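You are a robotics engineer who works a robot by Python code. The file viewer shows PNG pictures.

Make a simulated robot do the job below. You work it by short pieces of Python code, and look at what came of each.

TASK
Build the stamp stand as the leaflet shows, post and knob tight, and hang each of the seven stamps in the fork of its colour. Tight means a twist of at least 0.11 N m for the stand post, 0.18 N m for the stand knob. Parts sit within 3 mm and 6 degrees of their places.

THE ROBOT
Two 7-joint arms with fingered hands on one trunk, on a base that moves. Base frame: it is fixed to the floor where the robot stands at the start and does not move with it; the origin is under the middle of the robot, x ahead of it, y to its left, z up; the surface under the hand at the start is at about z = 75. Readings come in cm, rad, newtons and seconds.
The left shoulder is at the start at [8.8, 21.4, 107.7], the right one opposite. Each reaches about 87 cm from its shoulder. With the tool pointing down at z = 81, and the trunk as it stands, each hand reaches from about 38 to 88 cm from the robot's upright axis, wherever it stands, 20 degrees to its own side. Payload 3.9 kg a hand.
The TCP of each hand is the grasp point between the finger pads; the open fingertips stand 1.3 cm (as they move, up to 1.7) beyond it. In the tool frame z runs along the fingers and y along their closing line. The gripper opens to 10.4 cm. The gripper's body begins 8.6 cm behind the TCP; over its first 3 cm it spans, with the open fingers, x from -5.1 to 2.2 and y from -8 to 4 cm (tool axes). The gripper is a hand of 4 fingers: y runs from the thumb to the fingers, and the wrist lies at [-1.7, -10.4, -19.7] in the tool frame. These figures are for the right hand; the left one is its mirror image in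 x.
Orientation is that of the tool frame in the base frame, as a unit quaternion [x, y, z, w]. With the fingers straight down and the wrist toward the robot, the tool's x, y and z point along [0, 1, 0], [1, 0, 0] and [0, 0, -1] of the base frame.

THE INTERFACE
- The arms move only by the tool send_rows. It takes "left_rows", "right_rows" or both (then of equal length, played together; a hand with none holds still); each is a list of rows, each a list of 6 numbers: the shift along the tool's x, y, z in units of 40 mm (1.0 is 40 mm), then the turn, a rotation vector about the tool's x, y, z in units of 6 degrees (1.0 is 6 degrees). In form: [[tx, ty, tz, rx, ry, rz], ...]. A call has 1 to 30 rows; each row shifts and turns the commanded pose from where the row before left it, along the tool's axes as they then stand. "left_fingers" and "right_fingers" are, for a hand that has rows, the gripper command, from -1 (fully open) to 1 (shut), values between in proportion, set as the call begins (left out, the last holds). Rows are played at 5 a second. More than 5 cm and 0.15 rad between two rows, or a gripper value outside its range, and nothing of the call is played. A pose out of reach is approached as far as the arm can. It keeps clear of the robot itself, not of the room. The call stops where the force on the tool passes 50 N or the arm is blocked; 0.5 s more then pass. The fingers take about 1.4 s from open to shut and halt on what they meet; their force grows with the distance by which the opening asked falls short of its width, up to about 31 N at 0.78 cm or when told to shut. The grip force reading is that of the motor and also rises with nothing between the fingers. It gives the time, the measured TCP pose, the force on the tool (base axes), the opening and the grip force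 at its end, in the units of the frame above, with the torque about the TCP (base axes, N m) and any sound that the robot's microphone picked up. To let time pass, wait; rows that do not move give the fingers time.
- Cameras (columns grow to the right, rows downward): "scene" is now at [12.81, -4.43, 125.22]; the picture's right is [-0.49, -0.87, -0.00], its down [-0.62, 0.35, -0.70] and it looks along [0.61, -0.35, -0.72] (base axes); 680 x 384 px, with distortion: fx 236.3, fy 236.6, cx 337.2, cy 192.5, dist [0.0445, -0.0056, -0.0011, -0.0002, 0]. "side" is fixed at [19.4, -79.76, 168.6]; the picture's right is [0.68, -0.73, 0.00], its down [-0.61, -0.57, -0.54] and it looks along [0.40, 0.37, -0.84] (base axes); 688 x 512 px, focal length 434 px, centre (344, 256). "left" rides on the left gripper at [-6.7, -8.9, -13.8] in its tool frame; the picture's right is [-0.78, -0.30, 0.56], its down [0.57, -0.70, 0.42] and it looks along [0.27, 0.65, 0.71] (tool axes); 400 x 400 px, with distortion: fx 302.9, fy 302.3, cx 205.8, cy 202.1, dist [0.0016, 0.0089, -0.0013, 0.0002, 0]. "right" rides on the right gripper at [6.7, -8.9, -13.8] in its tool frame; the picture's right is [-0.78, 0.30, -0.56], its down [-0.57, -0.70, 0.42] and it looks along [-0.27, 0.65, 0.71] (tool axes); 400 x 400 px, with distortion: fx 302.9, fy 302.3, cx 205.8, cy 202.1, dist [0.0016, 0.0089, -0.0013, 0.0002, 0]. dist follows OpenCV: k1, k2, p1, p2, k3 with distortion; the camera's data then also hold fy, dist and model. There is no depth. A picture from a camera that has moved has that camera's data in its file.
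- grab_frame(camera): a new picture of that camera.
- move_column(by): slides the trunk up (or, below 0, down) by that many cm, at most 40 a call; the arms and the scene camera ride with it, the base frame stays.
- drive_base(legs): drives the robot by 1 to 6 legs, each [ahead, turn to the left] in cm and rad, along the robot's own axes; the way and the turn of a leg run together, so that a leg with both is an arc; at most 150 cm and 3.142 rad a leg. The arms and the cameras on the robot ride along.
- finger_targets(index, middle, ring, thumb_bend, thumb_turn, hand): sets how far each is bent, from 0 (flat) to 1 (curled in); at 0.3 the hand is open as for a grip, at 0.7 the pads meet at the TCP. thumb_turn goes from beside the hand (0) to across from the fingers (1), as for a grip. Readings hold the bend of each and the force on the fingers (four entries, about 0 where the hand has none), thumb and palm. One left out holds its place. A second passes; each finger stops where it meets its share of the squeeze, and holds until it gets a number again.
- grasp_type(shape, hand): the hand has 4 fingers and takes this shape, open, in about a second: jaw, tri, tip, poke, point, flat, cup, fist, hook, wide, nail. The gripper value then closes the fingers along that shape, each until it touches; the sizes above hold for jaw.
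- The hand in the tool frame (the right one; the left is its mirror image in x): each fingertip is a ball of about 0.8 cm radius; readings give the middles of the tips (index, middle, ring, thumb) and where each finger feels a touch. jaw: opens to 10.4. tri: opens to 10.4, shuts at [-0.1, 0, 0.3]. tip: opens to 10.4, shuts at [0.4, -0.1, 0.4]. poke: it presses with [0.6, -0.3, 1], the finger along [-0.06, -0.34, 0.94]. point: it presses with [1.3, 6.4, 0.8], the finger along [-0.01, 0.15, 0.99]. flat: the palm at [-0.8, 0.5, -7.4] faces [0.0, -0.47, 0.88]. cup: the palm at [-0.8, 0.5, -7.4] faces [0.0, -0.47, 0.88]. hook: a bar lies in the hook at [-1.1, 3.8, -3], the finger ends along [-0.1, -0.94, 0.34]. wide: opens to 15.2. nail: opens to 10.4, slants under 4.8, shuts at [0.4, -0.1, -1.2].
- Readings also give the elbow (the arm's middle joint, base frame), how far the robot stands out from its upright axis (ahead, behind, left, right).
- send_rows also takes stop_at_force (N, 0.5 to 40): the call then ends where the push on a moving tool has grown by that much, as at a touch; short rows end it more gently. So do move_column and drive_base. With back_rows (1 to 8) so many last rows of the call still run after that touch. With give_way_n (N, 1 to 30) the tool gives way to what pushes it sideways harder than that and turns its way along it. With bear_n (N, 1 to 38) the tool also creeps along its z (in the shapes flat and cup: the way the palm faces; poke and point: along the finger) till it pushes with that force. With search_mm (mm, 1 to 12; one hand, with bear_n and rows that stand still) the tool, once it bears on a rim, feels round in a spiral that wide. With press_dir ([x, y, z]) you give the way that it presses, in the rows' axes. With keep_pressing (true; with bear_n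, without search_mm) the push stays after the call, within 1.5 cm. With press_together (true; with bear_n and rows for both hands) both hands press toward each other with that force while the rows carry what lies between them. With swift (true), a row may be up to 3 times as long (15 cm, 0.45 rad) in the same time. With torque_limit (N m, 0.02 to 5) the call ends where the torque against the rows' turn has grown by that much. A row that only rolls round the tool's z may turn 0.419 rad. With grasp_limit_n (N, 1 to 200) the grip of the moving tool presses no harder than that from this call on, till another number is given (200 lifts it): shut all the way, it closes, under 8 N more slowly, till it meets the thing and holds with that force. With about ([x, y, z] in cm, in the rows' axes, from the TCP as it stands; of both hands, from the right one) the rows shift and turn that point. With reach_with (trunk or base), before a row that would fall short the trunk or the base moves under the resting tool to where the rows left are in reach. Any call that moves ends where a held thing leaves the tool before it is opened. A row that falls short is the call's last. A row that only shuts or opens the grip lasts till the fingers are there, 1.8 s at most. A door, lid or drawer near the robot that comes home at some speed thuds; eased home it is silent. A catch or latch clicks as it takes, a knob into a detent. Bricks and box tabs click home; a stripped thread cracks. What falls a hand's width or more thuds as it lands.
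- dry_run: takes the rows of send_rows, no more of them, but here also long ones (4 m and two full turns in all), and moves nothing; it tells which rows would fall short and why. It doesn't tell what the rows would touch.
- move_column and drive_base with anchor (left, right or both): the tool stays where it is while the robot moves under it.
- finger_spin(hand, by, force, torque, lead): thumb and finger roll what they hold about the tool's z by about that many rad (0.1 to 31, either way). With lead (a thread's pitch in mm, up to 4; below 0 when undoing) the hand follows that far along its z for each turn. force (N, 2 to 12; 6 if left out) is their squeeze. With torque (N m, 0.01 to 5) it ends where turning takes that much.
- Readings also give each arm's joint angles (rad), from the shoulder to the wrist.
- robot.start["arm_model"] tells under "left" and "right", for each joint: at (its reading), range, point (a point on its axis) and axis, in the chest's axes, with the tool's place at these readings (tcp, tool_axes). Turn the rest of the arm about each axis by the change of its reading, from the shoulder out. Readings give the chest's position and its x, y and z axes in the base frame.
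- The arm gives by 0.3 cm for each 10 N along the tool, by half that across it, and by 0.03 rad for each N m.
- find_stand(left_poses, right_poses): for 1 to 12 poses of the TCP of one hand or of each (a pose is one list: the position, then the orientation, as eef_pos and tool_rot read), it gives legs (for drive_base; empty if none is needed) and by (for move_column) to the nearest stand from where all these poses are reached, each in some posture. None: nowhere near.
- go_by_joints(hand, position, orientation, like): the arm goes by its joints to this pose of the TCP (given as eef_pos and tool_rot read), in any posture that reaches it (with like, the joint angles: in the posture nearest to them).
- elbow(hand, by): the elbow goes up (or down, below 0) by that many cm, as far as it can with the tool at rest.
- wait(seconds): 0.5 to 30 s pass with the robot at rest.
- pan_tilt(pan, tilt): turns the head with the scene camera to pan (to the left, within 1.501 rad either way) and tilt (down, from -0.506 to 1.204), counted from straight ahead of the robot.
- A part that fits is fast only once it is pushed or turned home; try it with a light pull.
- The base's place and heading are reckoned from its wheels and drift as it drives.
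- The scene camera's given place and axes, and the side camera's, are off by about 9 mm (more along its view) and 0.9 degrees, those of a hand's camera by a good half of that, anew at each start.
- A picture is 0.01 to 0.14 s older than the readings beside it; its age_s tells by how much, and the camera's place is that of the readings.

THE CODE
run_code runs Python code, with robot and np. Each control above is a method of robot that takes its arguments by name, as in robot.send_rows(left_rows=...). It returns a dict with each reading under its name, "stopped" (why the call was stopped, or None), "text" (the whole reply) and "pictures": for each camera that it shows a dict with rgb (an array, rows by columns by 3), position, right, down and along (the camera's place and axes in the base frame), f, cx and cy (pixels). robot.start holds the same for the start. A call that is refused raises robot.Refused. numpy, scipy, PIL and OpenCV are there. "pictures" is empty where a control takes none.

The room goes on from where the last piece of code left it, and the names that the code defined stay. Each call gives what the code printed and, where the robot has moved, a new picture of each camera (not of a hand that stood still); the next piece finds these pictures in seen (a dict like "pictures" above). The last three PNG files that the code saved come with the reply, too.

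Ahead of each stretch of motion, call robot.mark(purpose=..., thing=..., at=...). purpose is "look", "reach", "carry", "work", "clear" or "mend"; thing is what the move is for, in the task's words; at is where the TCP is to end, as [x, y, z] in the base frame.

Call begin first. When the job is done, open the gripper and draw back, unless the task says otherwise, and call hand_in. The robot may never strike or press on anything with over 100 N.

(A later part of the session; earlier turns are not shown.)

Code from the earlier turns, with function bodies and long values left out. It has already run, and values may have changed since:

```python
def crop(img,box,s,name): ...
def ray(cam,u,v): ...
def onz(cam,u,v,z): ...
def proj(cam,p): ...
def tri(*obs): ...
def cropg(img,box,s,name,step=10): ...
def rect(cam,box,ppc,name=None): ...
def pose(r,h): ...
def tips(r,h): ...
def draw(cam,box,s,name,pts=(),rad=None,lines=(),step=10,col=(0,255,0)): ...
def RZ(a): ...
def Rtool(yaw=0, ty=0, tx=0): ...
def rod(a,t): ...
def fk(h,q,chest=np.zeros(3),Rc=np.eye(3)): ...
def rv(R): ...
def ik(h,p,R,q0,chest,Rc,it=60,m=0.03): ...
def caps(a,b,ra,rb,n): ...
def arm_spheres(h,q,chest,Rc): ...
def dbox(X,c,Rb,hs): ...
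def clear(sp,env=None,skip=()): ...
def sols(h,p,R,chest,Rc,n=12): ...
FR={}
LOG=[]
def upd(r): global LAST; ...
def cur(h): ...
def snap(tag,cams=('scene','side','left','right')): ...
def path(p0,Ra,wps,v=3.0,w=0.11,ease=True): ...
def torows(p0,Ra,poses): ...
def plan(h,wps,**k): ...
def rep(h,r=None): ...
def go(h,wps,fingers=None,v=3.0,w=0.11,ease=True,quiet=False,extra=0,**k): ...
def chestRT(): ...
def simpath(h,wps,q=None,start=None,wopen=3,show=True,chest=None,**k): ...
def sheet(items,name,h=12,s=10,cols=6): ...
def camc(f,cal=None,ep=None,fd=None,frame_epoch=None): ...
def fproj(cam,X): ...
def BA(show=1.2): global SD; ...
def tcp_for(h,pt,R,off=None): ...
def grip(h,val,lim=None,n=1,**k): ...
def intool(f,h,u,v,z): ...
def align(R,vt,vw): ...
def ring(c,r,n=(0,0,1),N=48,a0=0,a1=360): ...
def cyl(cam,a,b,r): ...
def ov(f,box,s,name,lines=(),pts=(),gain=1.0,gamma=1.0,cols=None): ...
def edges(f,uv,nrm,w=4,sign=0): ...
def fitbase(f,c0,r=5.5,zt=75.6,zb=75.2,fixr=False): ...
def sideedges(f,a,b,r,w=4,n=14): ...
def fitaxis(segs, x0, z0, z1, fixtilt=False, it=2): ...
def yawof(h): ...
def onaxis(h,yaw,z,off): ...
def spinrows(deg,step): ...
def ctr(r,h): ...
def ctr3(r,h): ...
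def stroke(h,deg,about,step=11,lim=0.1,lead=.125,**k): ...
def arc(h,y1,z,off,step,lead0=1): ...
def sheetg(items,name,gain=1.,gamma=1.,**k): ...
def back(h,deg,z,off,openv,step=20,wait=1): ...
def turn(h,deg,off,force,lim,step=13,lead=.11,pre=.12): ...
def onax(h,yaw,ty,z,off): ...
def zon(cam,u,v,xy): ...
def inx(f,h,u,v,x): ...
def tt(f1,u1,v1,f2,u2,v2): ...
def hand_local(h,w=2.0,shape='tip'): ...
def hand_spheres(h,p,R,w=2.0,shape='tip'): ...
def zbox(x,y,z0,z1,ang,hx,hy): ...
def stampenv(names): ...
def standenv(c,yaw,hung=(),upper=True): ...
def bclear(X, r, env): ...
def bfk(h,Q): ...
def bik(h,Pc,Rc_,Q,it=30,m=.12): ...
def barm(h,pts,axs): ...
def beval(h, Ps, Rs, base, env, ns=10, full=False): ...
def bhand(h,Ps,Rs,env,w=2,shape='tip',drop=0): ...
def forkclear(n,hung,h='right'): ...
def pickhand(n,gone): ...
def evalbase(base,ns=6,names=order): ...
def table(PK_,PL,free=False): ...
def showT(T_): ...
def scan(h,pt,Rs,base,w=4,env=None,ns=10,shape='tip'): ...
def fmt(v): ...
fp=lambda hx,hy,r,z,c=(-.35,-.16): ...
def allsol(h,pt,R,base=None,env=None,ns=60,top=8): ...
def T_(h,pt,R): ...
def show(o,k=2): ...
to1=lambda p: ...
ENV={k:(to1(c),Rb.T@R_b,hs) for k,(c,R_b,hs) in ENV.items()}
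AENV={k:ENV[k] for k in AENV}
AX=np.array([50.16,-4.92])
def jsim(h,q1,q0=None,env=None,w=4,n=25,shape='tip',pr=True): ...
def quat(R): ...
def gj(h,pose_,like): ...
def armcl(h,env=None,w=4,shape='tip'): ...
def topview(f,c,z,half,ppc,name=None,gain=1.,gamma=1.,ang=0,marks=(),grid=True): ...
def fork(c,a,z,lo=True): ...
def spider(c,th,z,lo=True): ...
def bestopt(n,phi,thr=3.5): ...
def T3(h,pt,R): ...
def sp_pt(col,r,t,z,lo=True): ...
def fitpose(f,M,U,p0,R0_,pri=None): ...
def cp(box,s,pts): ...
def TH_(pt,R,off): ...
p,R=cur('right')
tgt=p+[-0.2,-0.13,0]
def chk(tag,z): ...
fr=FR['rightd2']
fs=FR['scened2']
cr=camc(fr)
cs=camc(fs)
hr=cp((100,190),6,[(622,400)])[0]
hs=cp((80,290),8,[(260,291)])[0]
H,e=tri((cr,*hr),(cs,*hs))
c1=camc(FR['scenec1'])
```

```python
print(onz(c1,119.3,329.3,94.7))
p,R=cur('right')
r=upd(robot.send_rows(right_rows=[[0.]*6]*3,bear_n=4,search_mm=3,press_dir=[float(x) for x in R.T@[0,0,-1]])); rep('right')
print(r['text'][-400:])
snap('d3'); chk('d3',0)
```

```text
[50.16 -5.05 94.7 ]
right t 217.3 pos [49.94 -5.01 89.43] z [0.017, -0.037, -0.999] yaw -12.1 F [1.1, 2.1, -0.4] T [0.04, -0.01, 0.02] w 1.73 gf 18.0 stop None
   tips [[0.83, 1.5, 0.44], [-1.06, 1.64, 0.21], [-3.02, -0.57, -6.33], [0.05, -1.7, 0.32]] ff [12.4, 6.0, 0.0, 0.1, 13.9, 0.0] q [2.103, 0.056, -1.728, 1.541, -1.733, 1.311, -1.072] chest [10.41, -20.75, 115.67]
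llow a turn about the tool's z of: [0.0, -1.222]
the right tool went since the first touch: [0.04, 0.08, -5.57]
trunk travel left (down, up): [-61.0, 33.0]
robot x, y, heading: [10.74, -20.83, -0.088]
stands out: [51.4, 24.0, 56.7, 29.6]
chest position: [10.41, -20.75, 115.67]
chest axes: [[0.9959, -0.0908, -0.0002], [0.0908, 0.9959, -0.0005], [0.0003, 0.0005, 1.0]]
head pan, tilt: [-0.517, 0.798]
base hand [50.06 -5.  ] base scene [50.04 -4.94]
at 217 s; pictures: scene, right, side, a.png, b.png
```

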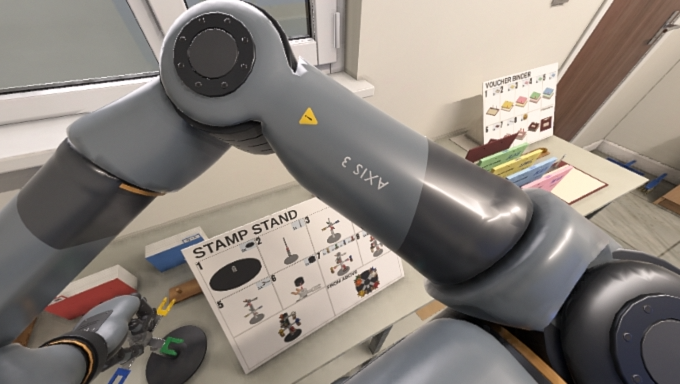

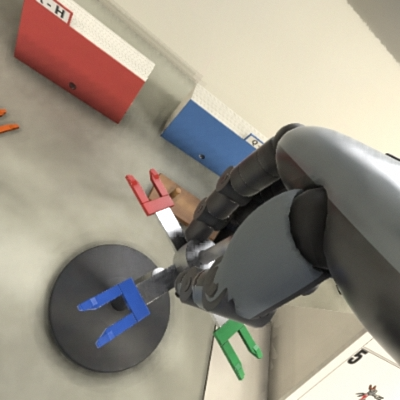

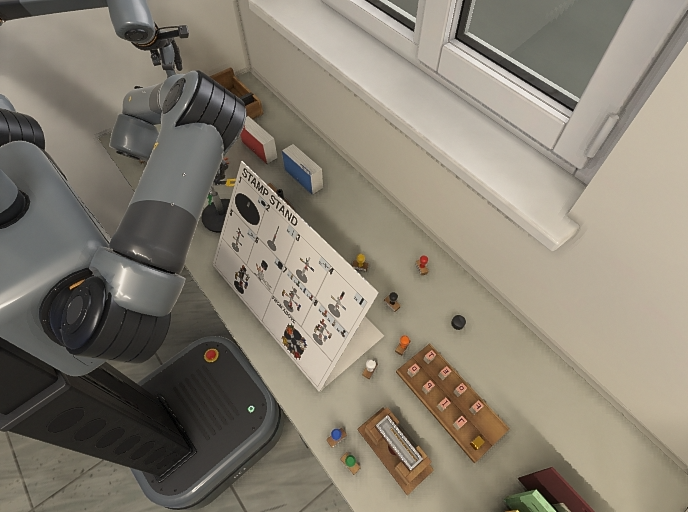

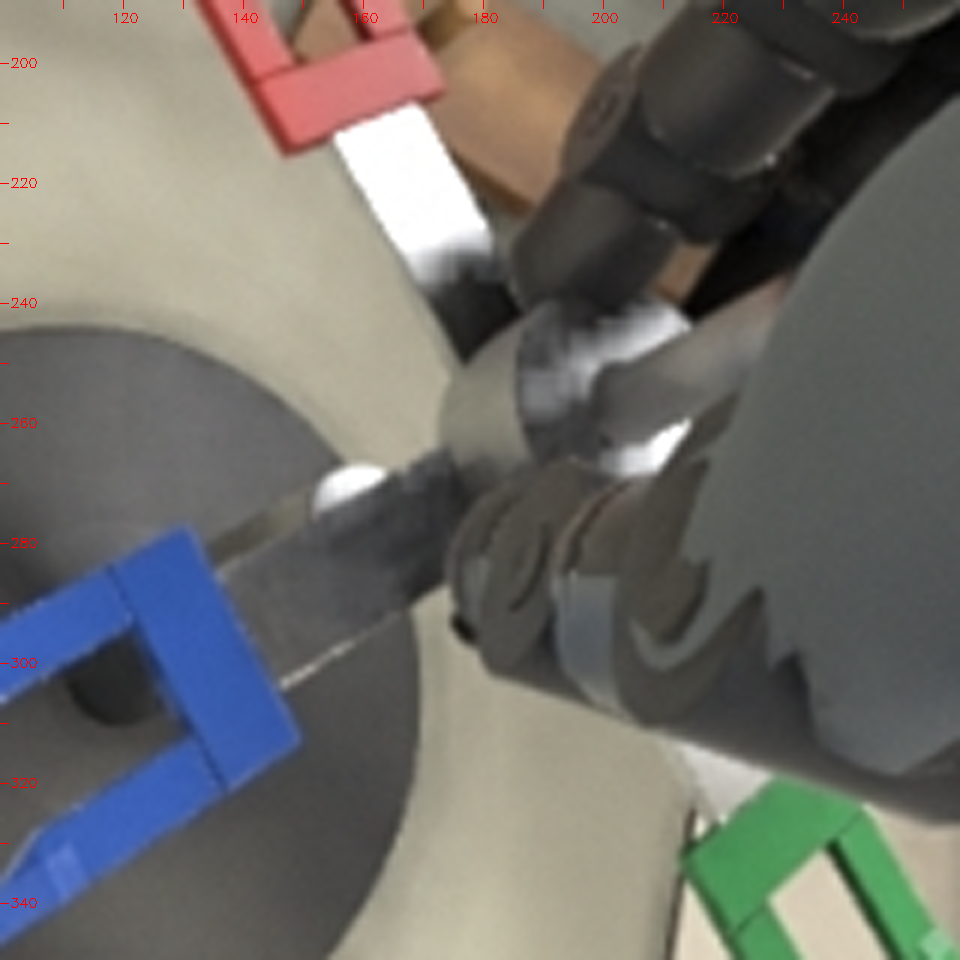

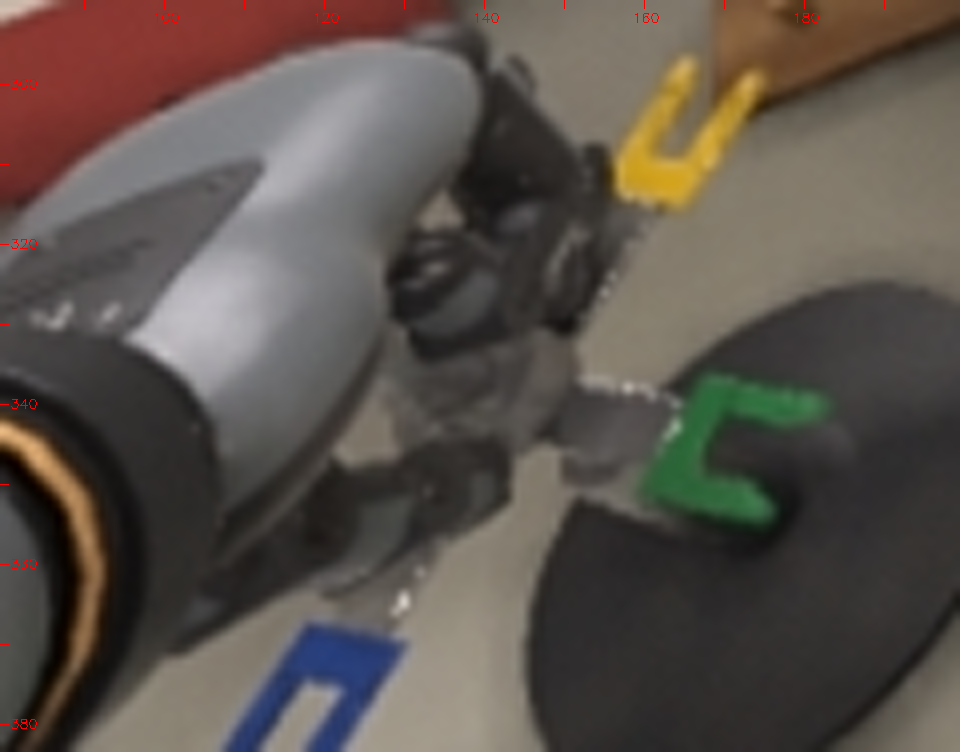

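```python
p,R=cur('right')
r=go('right',[(p+[0.05,0.08,-2.0],R)],v=.5,ease=False,stop_at_force=4)
print(r['right_touch'] if 'right_touch' in r else None)
robot.mark(purpose='clear',thing='four-fork spider',at=[50.0,-5.0,99])
r=grip('right',0.1,None,n=3)
print(r['text'][-300:])
snap('d4'); chk('d4',0)
```

```text
right t 218.7 pos [50.12 -4.96 87.55] z [0.016, -0.039, -0.999] yaw -12.0 F [-1.2, 0.1, 0.1] T [0.0, 0.01, 0.03] w 1.73 gf 18.2 stop None
   tips [[0.83, 1.5, 0.44], [-1.06, 1.64, 0.21], [-3.02, -0.57, -6.33], [0.05, -1.7, 0.32]] ff [11.5, 6.2, 0.0, 0.0, 14.4, 0.0] q [2.025, 0.031, -1.719, 1.52, -1.806, 1.34, -1.061] chest [10.4, -20.78, 115.68]
[[0.58, 1.09, 0.3], [-0.8, 1.22, 0.19], None, [-0.07, -1.17, 0.29]]
right t 220.7 pos [50.13 -4.94 87.54] z [0.016, -0.039, -0.999] yaw -12.0 F [-0.1, -0.1, -0.4] T [0.01, 0.0, -0.02] w 4.55 gf 0.0 stop None
   tips [[0.91, 3.05, 0.41], [-1.05, 3.11, 0.34], [-3.07, -0.72, -5.39], [0.0, -3.24, 0.32]] ff [0.1, 0.1, 0.0, 0.0, 0.0, 0.1] q [2.025, 0.031, -1.719, 1.518, -1.808, 1.339, -1.061] chest [10.4, -20.78, 115.68]
0.0, -1.222]
trunk travel left (down, up): [-61.0, 33.0]
robot x, y, heading: [10.74, -20.83, -0.088]
stands out: [51.4, 24.0, 56.7, 29.8]
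chest position: [10.4, -20.78, 115.68]
chest axes: [[0.9959, -0.0908, -0.0001], [0.0908, 0.9959, -0.0002], [0.0001, 0.0002, 1.0]]
head pan, tilt: [-0.517, 0.798]
base hand [49.97 -5.1 ] base scene [50.04 -4.94]
at 221 s; pictures: scene, right, side, a.png, b.png
```

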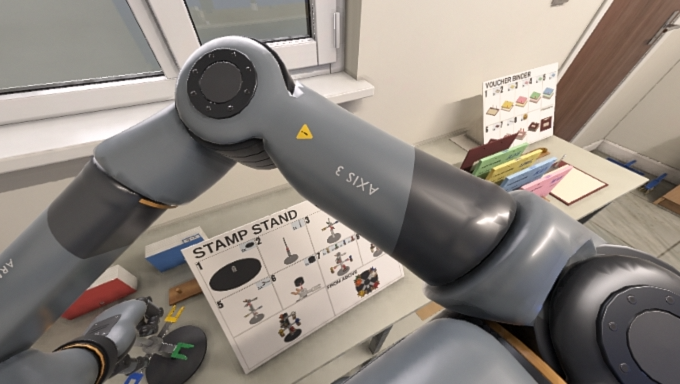

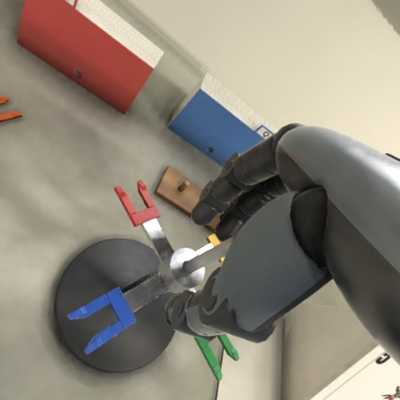

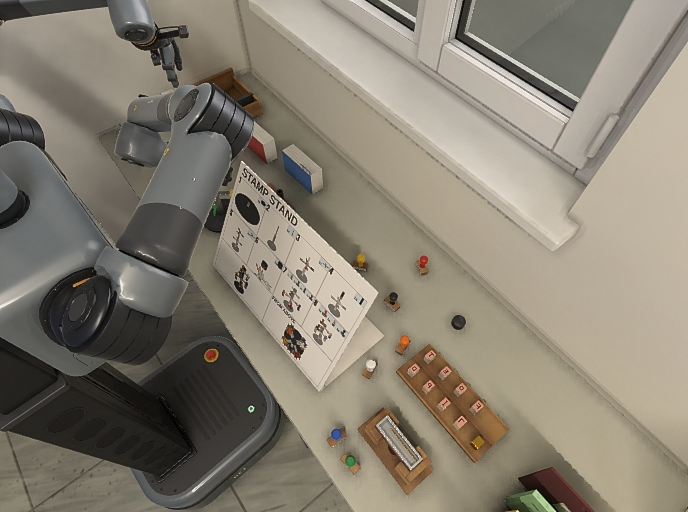

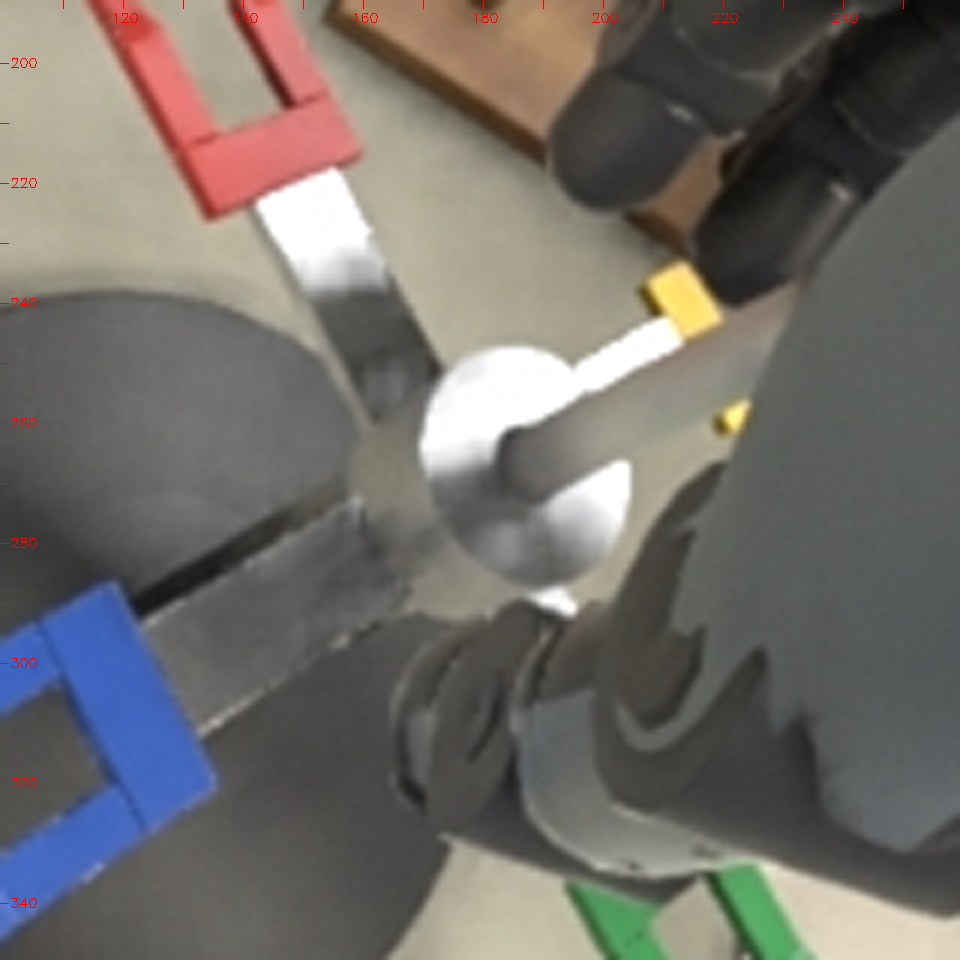

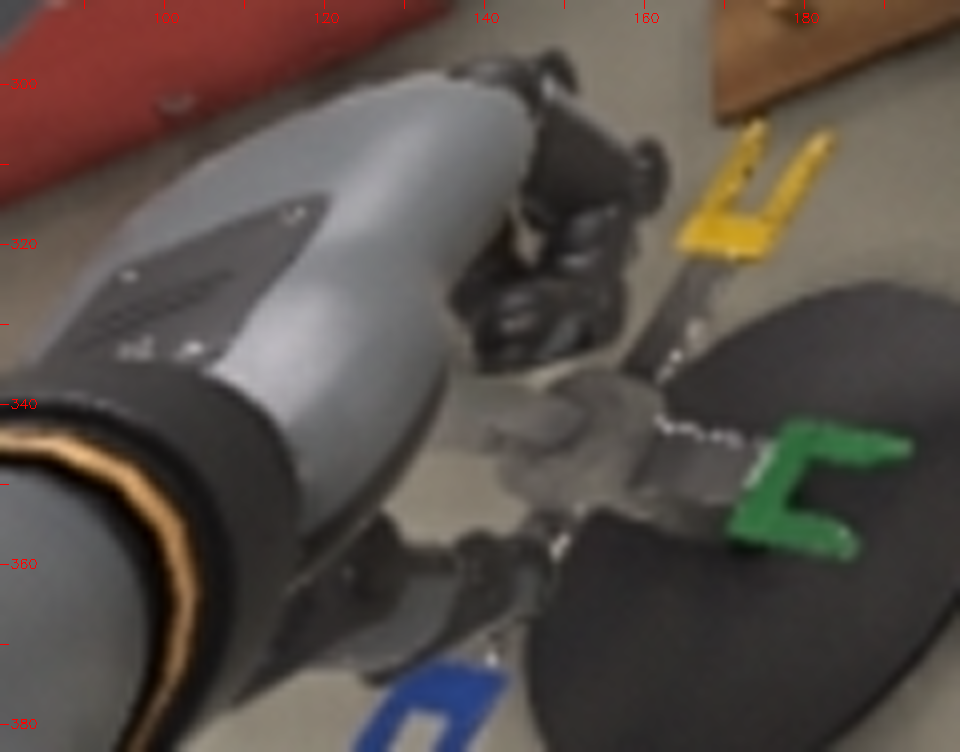

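```python
fr=FR['rightd4']; fs=FR['scened4']; cr=camc(fr); cs=camc(fs)
print(tri((cr,*cp((100,190),6,[(527,466)])[0]),(cs,*cp((80,290),8,[(555,433)])[0])))
print(AENV.keys()); print(ENV['rack'],ENV['leaf'])
AX=np.array([50.12,-5.0])
ov(fr,np.array([40,160,260,400]),4,'a.png',lines=spider(np.r_[50.0,-5.1],91,84.45))
f=FR['rightc1']; ov(f,np.array([150,30,250,130]),8,'b.png',lines=cyl(camc(f),[63.05,-14.82,75.8],[63.05,-14.82,82],.85))
```

```text
(array([49.89, -4.87, 86.  ]), array([0.12, 0.12]))
dict_keys(['leaf', 'wall', 'lwall', 'sill', 'table', 'stick', 'bluebox', 'redbox'])
(array([ 63.2 , -11.35,  75.45]), array([[ 0.99,  0.15,  0.  ],
       [-0.15,  0.99,  0.  ],
       [ 0.  ,  0.  ,  1.  ]]), array([1.9 , 5.9 , 0.45])) (array([ 44.23, -37.32,  88.35]), array([[-0.1 , -0.49,  0.87],
       [-1.  ,  0.05, -0.09],
       [-0.  , -0.87, -0.49]]), array([21.2 , 15.2 ,  0.35]))
at 221 s; pictures: a.png, b.png
```

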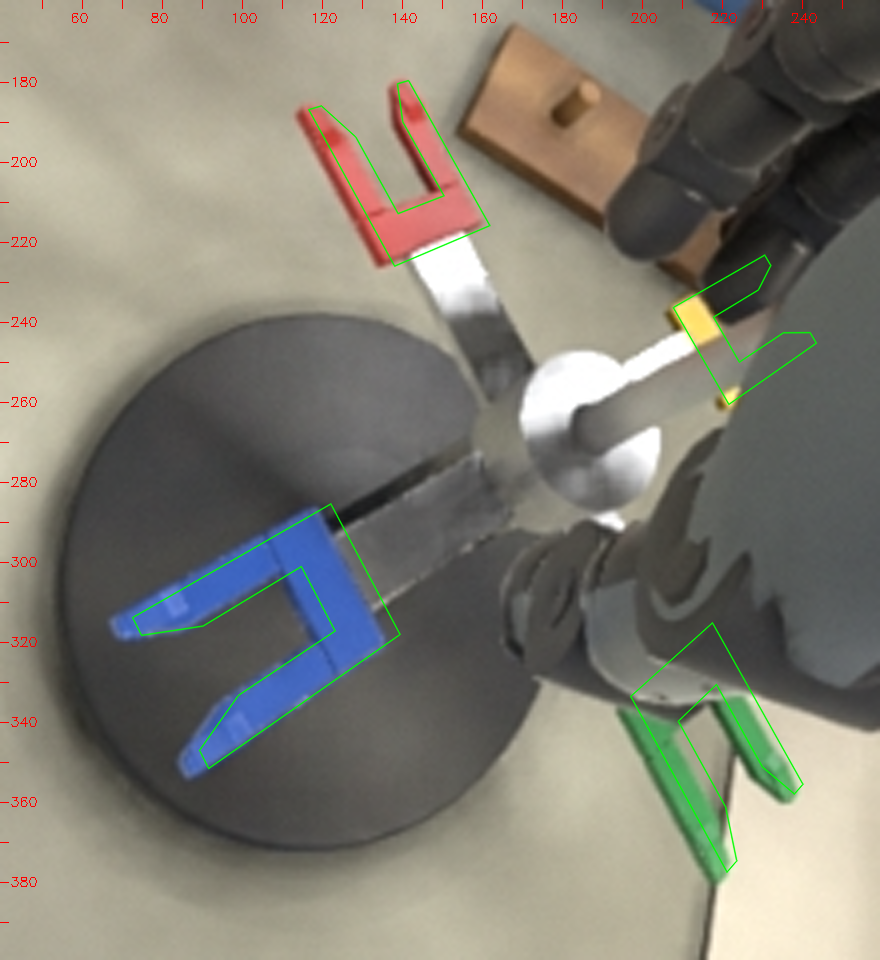

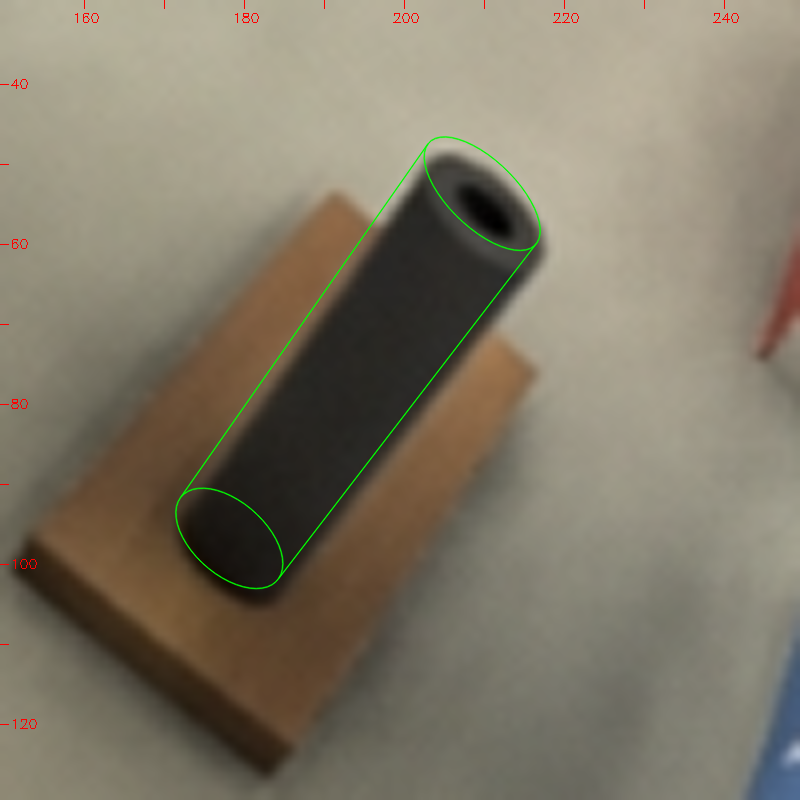

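```python
THS=91.
ENV0=dict(ENV)
ENV.update({'post':zbox(AX[0],AX[1],75,94.7,0,.4,.4),'spid':zbox(AX[0],AX[1],84,84.9,THS+45,6.9,1.05),'spid2':zbox(AX[0],AX[1],84,84.9,THS+135,6.9,1.05)})
SP=np.array([63.1,-14.9,82.0])
p,R=cur('right')
for yw in (-50,-60,-70):
    w=[(p+[0,0,9.3],R),T3('right',[54.5,-6,98],Rtool(-25)),T3('right',[61,-10.5,95.5],Rtool((yw-25)/2-8)),T3('right',[63.1,-14.6,89],Rtool(yw)),T3('right',[63.1,-14.9,84.5],Rtool(yw)),T3('right',[63.1,-14.9,81.1],Rtool(yw))]
    o=simpath('right',w,wopen=4.5)
    print([ (round(float(x[2][0]),1),x[2][1],round(float(x[3][0]),1),x[3][1]) for x in o[4::2]])
show(o)
```

```text
max ik err 0.02 arm (np.float64(3.4562316092252763), 'leaf') hand (np.float64(-0.3747730159650974), 'post') q end [ 1.77  0.06 -1.88  1.1  -1.71  1.4  -0.93]
[(15.1, 'post', 2.2, 'post'), (13.7, 'leaf', 3.5, 'post'), (10.9, 'leaf', 5.8, 'leaf'), (6.9, 'leaf', 5.0, 'leaf'), (3.5, 'leaf', 3.1, 'leaf'), (3.9, 'leaf', 3.9, 'leaf')]
max ik err 0.02 arm (np.float64(3.970250420564658), 'leaf') hand (np.float64(-0.3747730159650974), 'post') q end [ 1.75  0.01 -1.88  0.98 -1.65  1.48 -0.86]
[(15.1, 'post', 2.2, 'post'), (13.9, 'leaf', 3.3, 'post'), (12.1, 'leaf', 5.4, 'leaf'), (9.8, 'leaf', 5.4, 'leaf'), (5.7, 'leaf', 4.4, 'leaf'), (4.7, 'leaf', 4.7, 'leaf'), (4.0, 'leaf', 4.2, 'post')]
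max ik err 0.01 arm (np.float64(4.156521824453911), 'leaf') hand (np.float64(-0.3747730159650974), 'post') q end [ 1.72 -0.04 -1.88  0.86 -1.58  1.56 -0.79]
[(15.1, 'post', 2.2, 'post'), (14.0, 'leaf', 3.2, 'post'), (12.8, 'leaf', 5.3, 'post'), (11.3, 'leaf', 5.2, 'leaf'), (8.3, 'leaf', 4.7, 'leaf'), (5.9, 'leaf', 5.1, 'leaf'), (4.9, 'leaf', 5.2, 'bluebox')]
[[ 50.13  -4.94  88.88   2.04   0.05  -1.7    1.53  -1.79   1.35  -1.07   0.01   7.78  -0.37]
 [ 50.13  -4.94  94.58   2.11   0.14  -1.62   1.57  -1.73   1.4   -1.14   0.    12.63   1.78]
 [ 51.12  -5.12  97.63   2.13   0.18  -1.59   1.53  -1.67   1.46  -1.16   0.    15.09   2.21]
 [ 55.47  -6.27  98.31   2.1    0.17  -1.62   1.38  -1.62   1.51  -1.13   0.    14.02   3.22]
 [ 58.32  -7.86  97.62   2.06   0.13  -1.66   1.24  -1.58   1.58  -1.06   0.    12.79   5.29]
 [ 60.62  -9.9   96.26   2.02   0.1   -1.7    1.12  -1.55   1.64  -0.98   0.    11.31   5.2 ]
 [ 62.57 -13.02  92.87   1.93   0.09  -1.76   1.04  -1.53   1.66  -0.88   0.     8.31   4.71]
 [ 63.19 -14.77  87.31   1.82   0.04  -1.82   0.95  -1.54   1.63  -0.8    0.     5.86   5.06]
 [ 63.19 -14.87  82.4    1.74  -0.03  -1.87   0.88  -1.58   1.57  -0.79   0.     4.87   5.2 ]
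 [ 63.19 -14.87  81.45   1.72  -0.04  -1.88   0.86  -1.58   1.56  -0.79   0.01   4.16   4.41]]
at 221 s; pictures: none, as the robot has not moved
```

```python
yw=-60
w=[(p+[0,0,5],R),(p+[0,0,9.3],R),T3('right',[54.5,-6,98],Rtool(-25)),T3('right',[61,-10.5,95.5],Rtool(-50)),T3('right',[63.1,-14.6,89],Rtool(yw)),T3('right',[63.1,-14.9,84.3],Rtool(yw))]
d=robot.dry_run(right_rows=plan('right',w,v=2.6)); print(d['text'][:100])
robot.mark(purpose='reach',thing='spacer tube',at=[63.1,-14.9,81.5])
r=go('right',w,v=2.6,grasp_limit_n=200)
snap('e0')
f=FR['righte0']; ov(f,np.array([100,190,260,350]),6,'a.png',lines=cyl(camc(f),[63.1,-14.9,75.8],[63.1,-14.9,82],.85))
```

```text
every row is in reach
right fingertips at the last pose, as now bent (base frame): [[65.5, -17.2, 84
right t 224.6 pos [ 63.08 -14.98  84.78] z [-0.001, 0.004, -1.0] yaw -60.3 F [0.7, 0.2, -0.5] T [-0.02, 0.0, -0.03] w 4.55 gf 0.0 stop None
   tips [[0.91, 3.05, 0.41], [-1.05, 3.11, 0.34], [-3.07, -0.72, -5.39], [0.0, -3.24, 0.32]] ff [0.0, 0.0, 0.0, 0.0, 0.1, 0.0] q [1.801, 0.066, -1.841, 1.049, -1.623, 1.527, -0.859] chest [10.4, -20.78, 115.68]
at 225 s; pictures: scene, right, side, a.png
```

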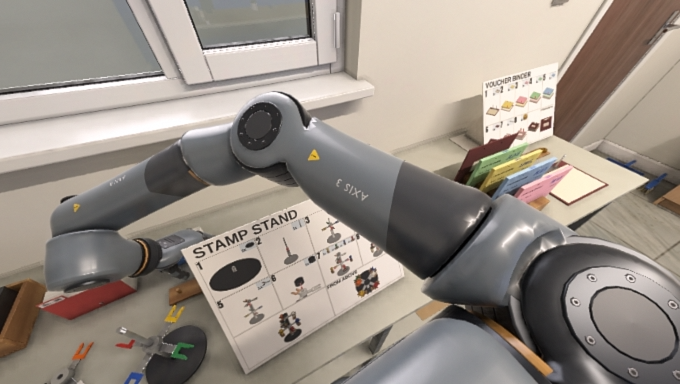

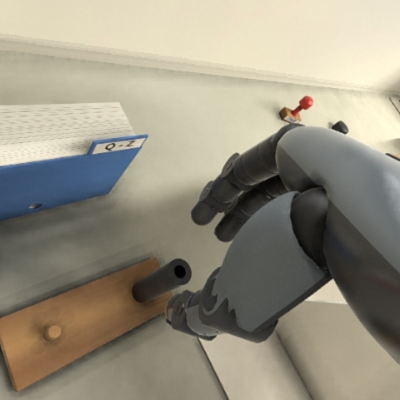

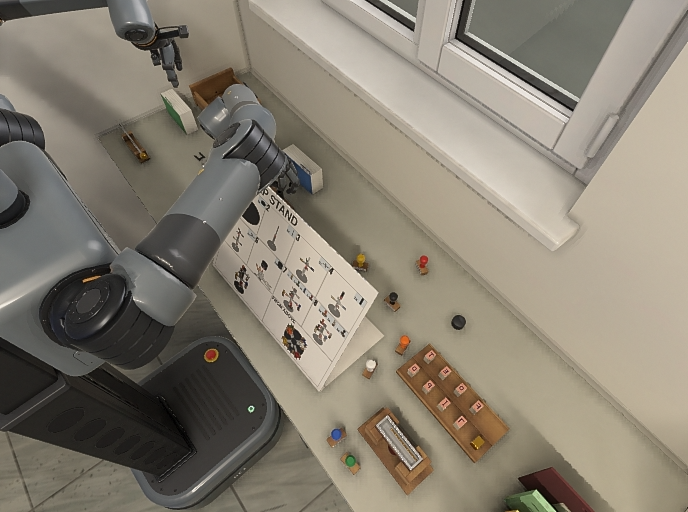

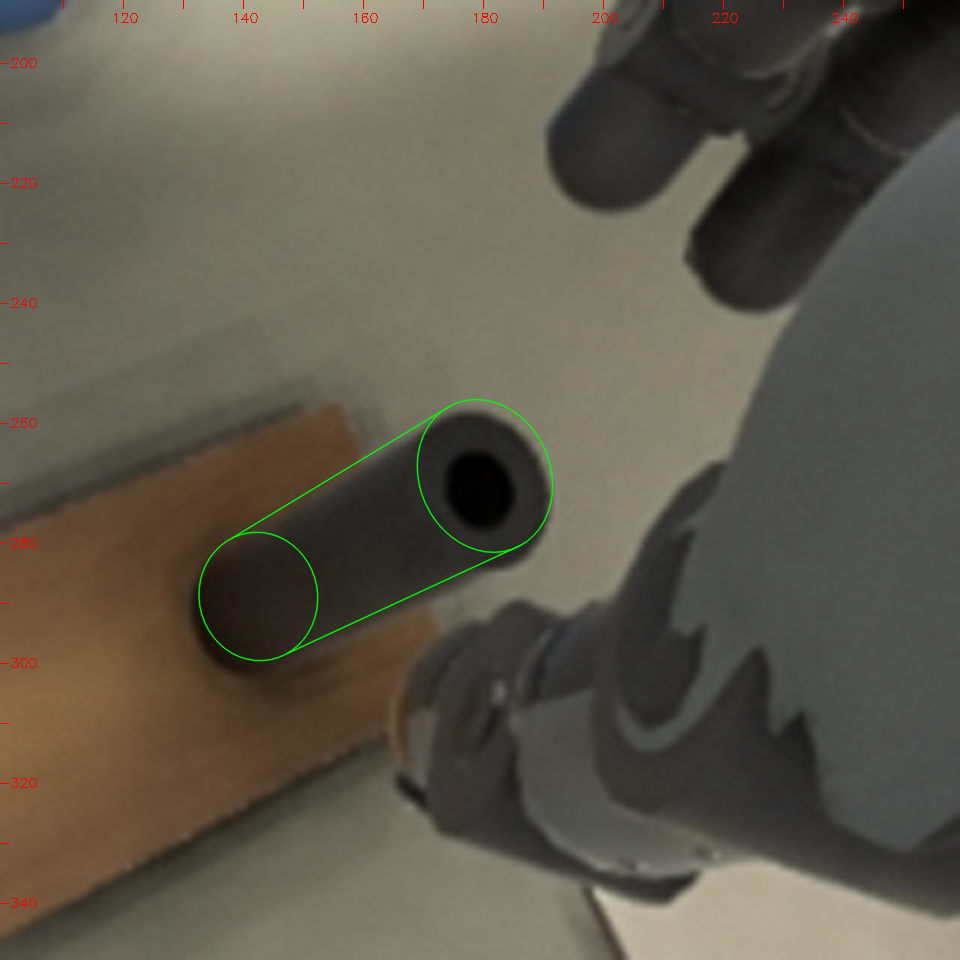

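```python
cr=camc(f)
t=onz(cr,*cp((100,190),6,[(480,490)])[0],82.0); print(t)
print(tri((cr,*cp((100,190),6,[(480,490)])[0]),(camc(FR['rightc1']),*cp((150,30),8,[(486,209)])[0])))
R=Rtool(-60)
OFS=np.array([-.1,-.15,.35])
r=go('right',[TH_([t[0],t[1],81.1],R,OFS)],fingers=.3,v=1.0)
snap('e1',('right',))
f=FR['righte1']; ov(f,np.array([130,190,290,350]),6,'a.png',lines=cyl(camc(f),[t[0],t[1],75.8],[t[0],t[1],82],.85))
```

```text
[ 63.   -14.73  82.  ]
(array([ 63.09, -14.82,  81.88]), array([0.1, 0.1]))
right t 226.1 pos [ 63.11 -14.91  81.38] z [0.005, -0.003, -1.0] yaw -59.9 F [0.3, 0.4, 1.3] T [0.0, -0.02, -0.03] w 3.52 gf 0.0 stop None
   tips [[0.9, 2.59, 0.41], [-1.1, 2.64, 0.37], [-3.07, -0.72, -5.39], [-0.04, -2.62, 0.24]] ff [0.0, 0.0, 0.1, 0.1, 0.1, 0.1] q [1.745, 0.009, -1.878, 0.986, -1.655, 1.491, -0.853] chest [10.41, -20.78, 115.68]
at 226 s; pictures: scene, right, side, a.png
```

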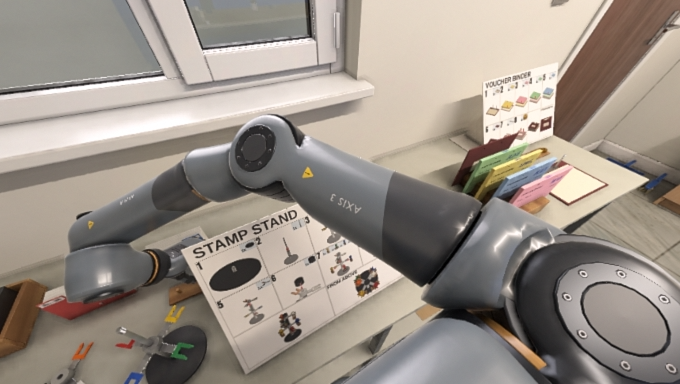

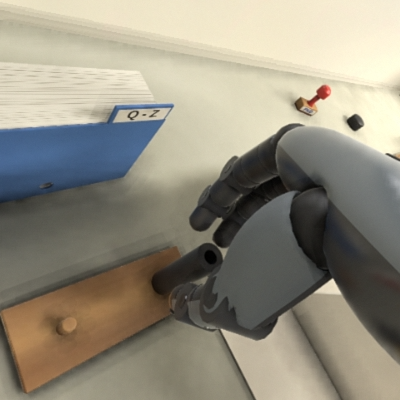

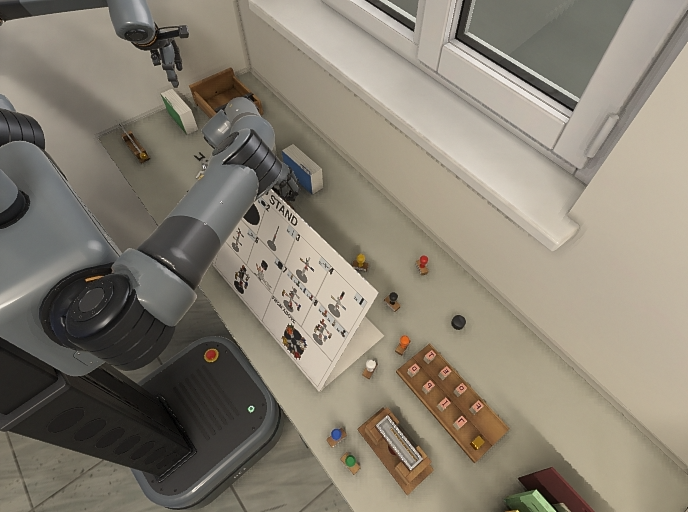

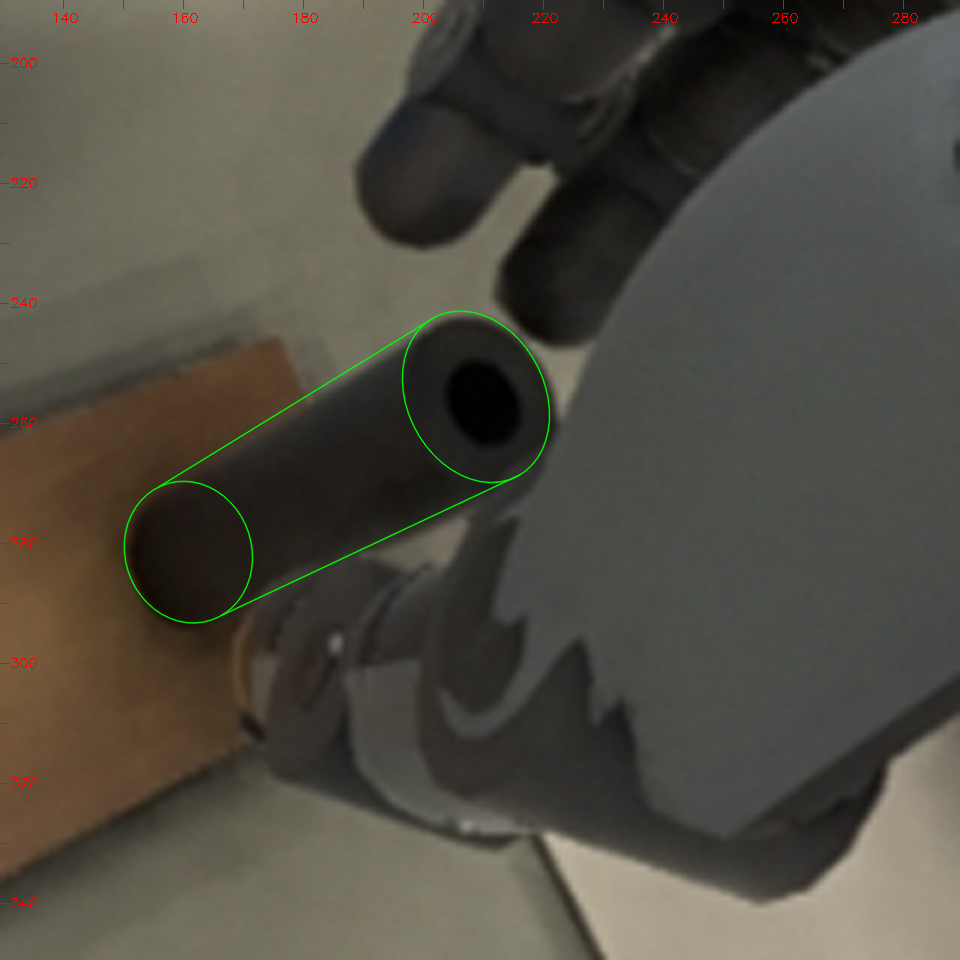

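```python
r=grip('right',1,12,n=7)
print(r.get('right_touch'))
snap('e2',('right',))
f=FR['righte2']; ov(f,np.array([130,190,290,350]),6,'a.png',lines=cyl(camc(f),[t[0],t[1],75.8],[t[0],t[1],82],.85))
```

```text
right t 228.8 pos [ 63.11 -14.88  81.38] z [0.005, -0.003, -1.0] yaw -59.9 F [-0.3, 0.1, -0.9] T [-0.03, -0.01, 0.01] w 0.79 gf 11.4 stop None
   tips [[0.82, 1.2, 0.41], [-1.12, 1.25, 0.37], [-3.02, -0.49, -6.38], [0.01, -1.44, 0.38]] ff [4.5, 5.6, 0.0, 0.0, 9.2, 0.0] q [1.745, 0.007, -1.878, 0.984, -1.655, 1.489, -0.853] chest [10.4, -20.78, 115.68]
[[0.51, 0.57, 0.41], [-0.68, 0.79, 0.38], None, [-0.08, -0.79, 0.27]]
at 229 s; pictures: scene, right, side, a.png
```

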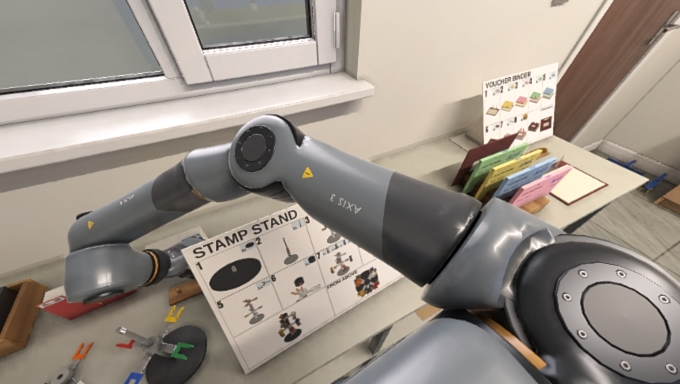

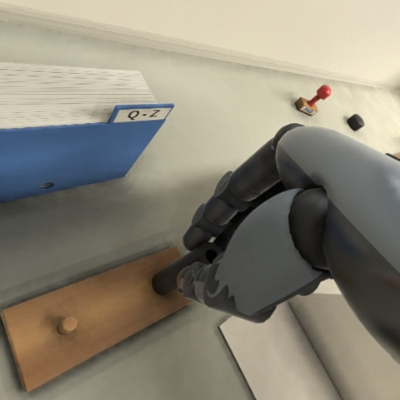

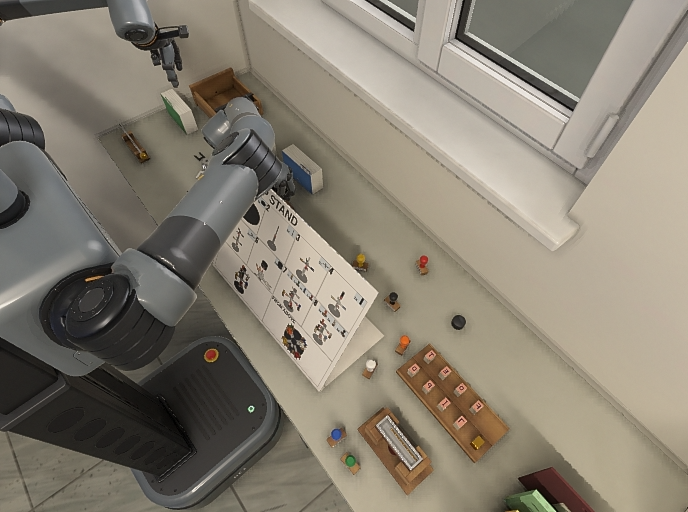

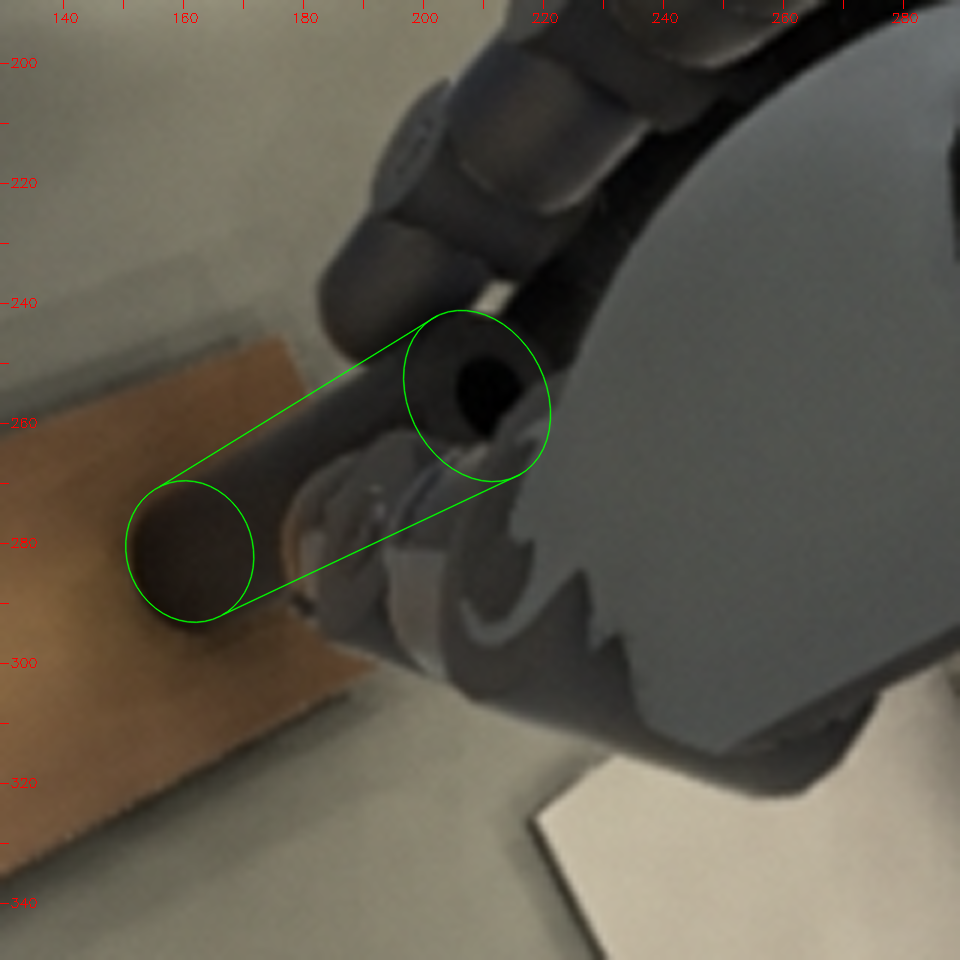

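```python
p,R=cur('right')
OFS=np.array([-.12,-.08,5.6])   # bottom of the tube in tool
RP=Rtool(-15)
w=[(p+[0,0,1.5],R),(p+[0,0,4],R),TH_([62.5,-13,87],Rtool(-56),OFS),TH_([59.5,-9,94.5],Rtool(-42),OFS),TH_([54,-5.8,97],Rtool(-24),OFS),TH_([AX[0],AX[1],96.2],RP,OFS)]
o=simpath('right',w,wopen=1.5)
print(min(clear(np.array([np.r_[a+b@OFS,.85]]),skip=('rack','table')) for a,b in path(p,R,w)))
d=robot.dry_run(right_rows=plan('right',w,v=2.2)); print(d['text'][:100])
robot.mark(purpose='carry',thing='spacer tube',at=[50.1,-5.0,91.6])
r=go('right',w,v=2.2)
snap('e3')
f=FR['righte3']; ov(f,np.array([90,200,250,360]),6,'a.png',lines=cyl(camc(f),np.r_[AX,86],np.r_[AX,94.7],.38))
f=FR['scenee3']; ov(f,np.array([60,280,180,384]),8,'b.png',lines=cyl(camc(f),np.r_[AX,86],np.r_[AX,94.7],.38))
```

```text
max ik err 0.01 arm (np.float64(4.521128602021818), 'leaf') hand (np.float64(4.0376022972280685), 'leaf') q end [ 2.17  0.25 -1.52  1.57 -1.62  1.48 -1.21]
(np.float64(0.6500000000000071), 'post')
every row is in reach
right fingertips at the last pose, as now bent (base frame): [[51.6, -4.3, 101
right t 232.6 pos [ 50.27  -4.72 101.74] z [-0.007, -0.008, -1.0] yaw -15.1 F [-0.5, -0.5, -0.1] T [0.0, -0.02, 0.0] w 0.83 gf 11.7 stop None
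   tips [[0.8, 0.97, 0.36], [-1.1, 1.09, 0.32], [-3.07, -0.58, -6.49], [0.01, -1.44, 0.38]] ff [5.9, 6.5, 0.0, 0.1, 11.1, 0.0] q [2.162, 0.243, -1.517, 1.555, -1.621, 1.496, -1.22] chest [10.4, -20.76, 115.68]
at 233 s; pictures: scene, right, side, a.png, b.png
```

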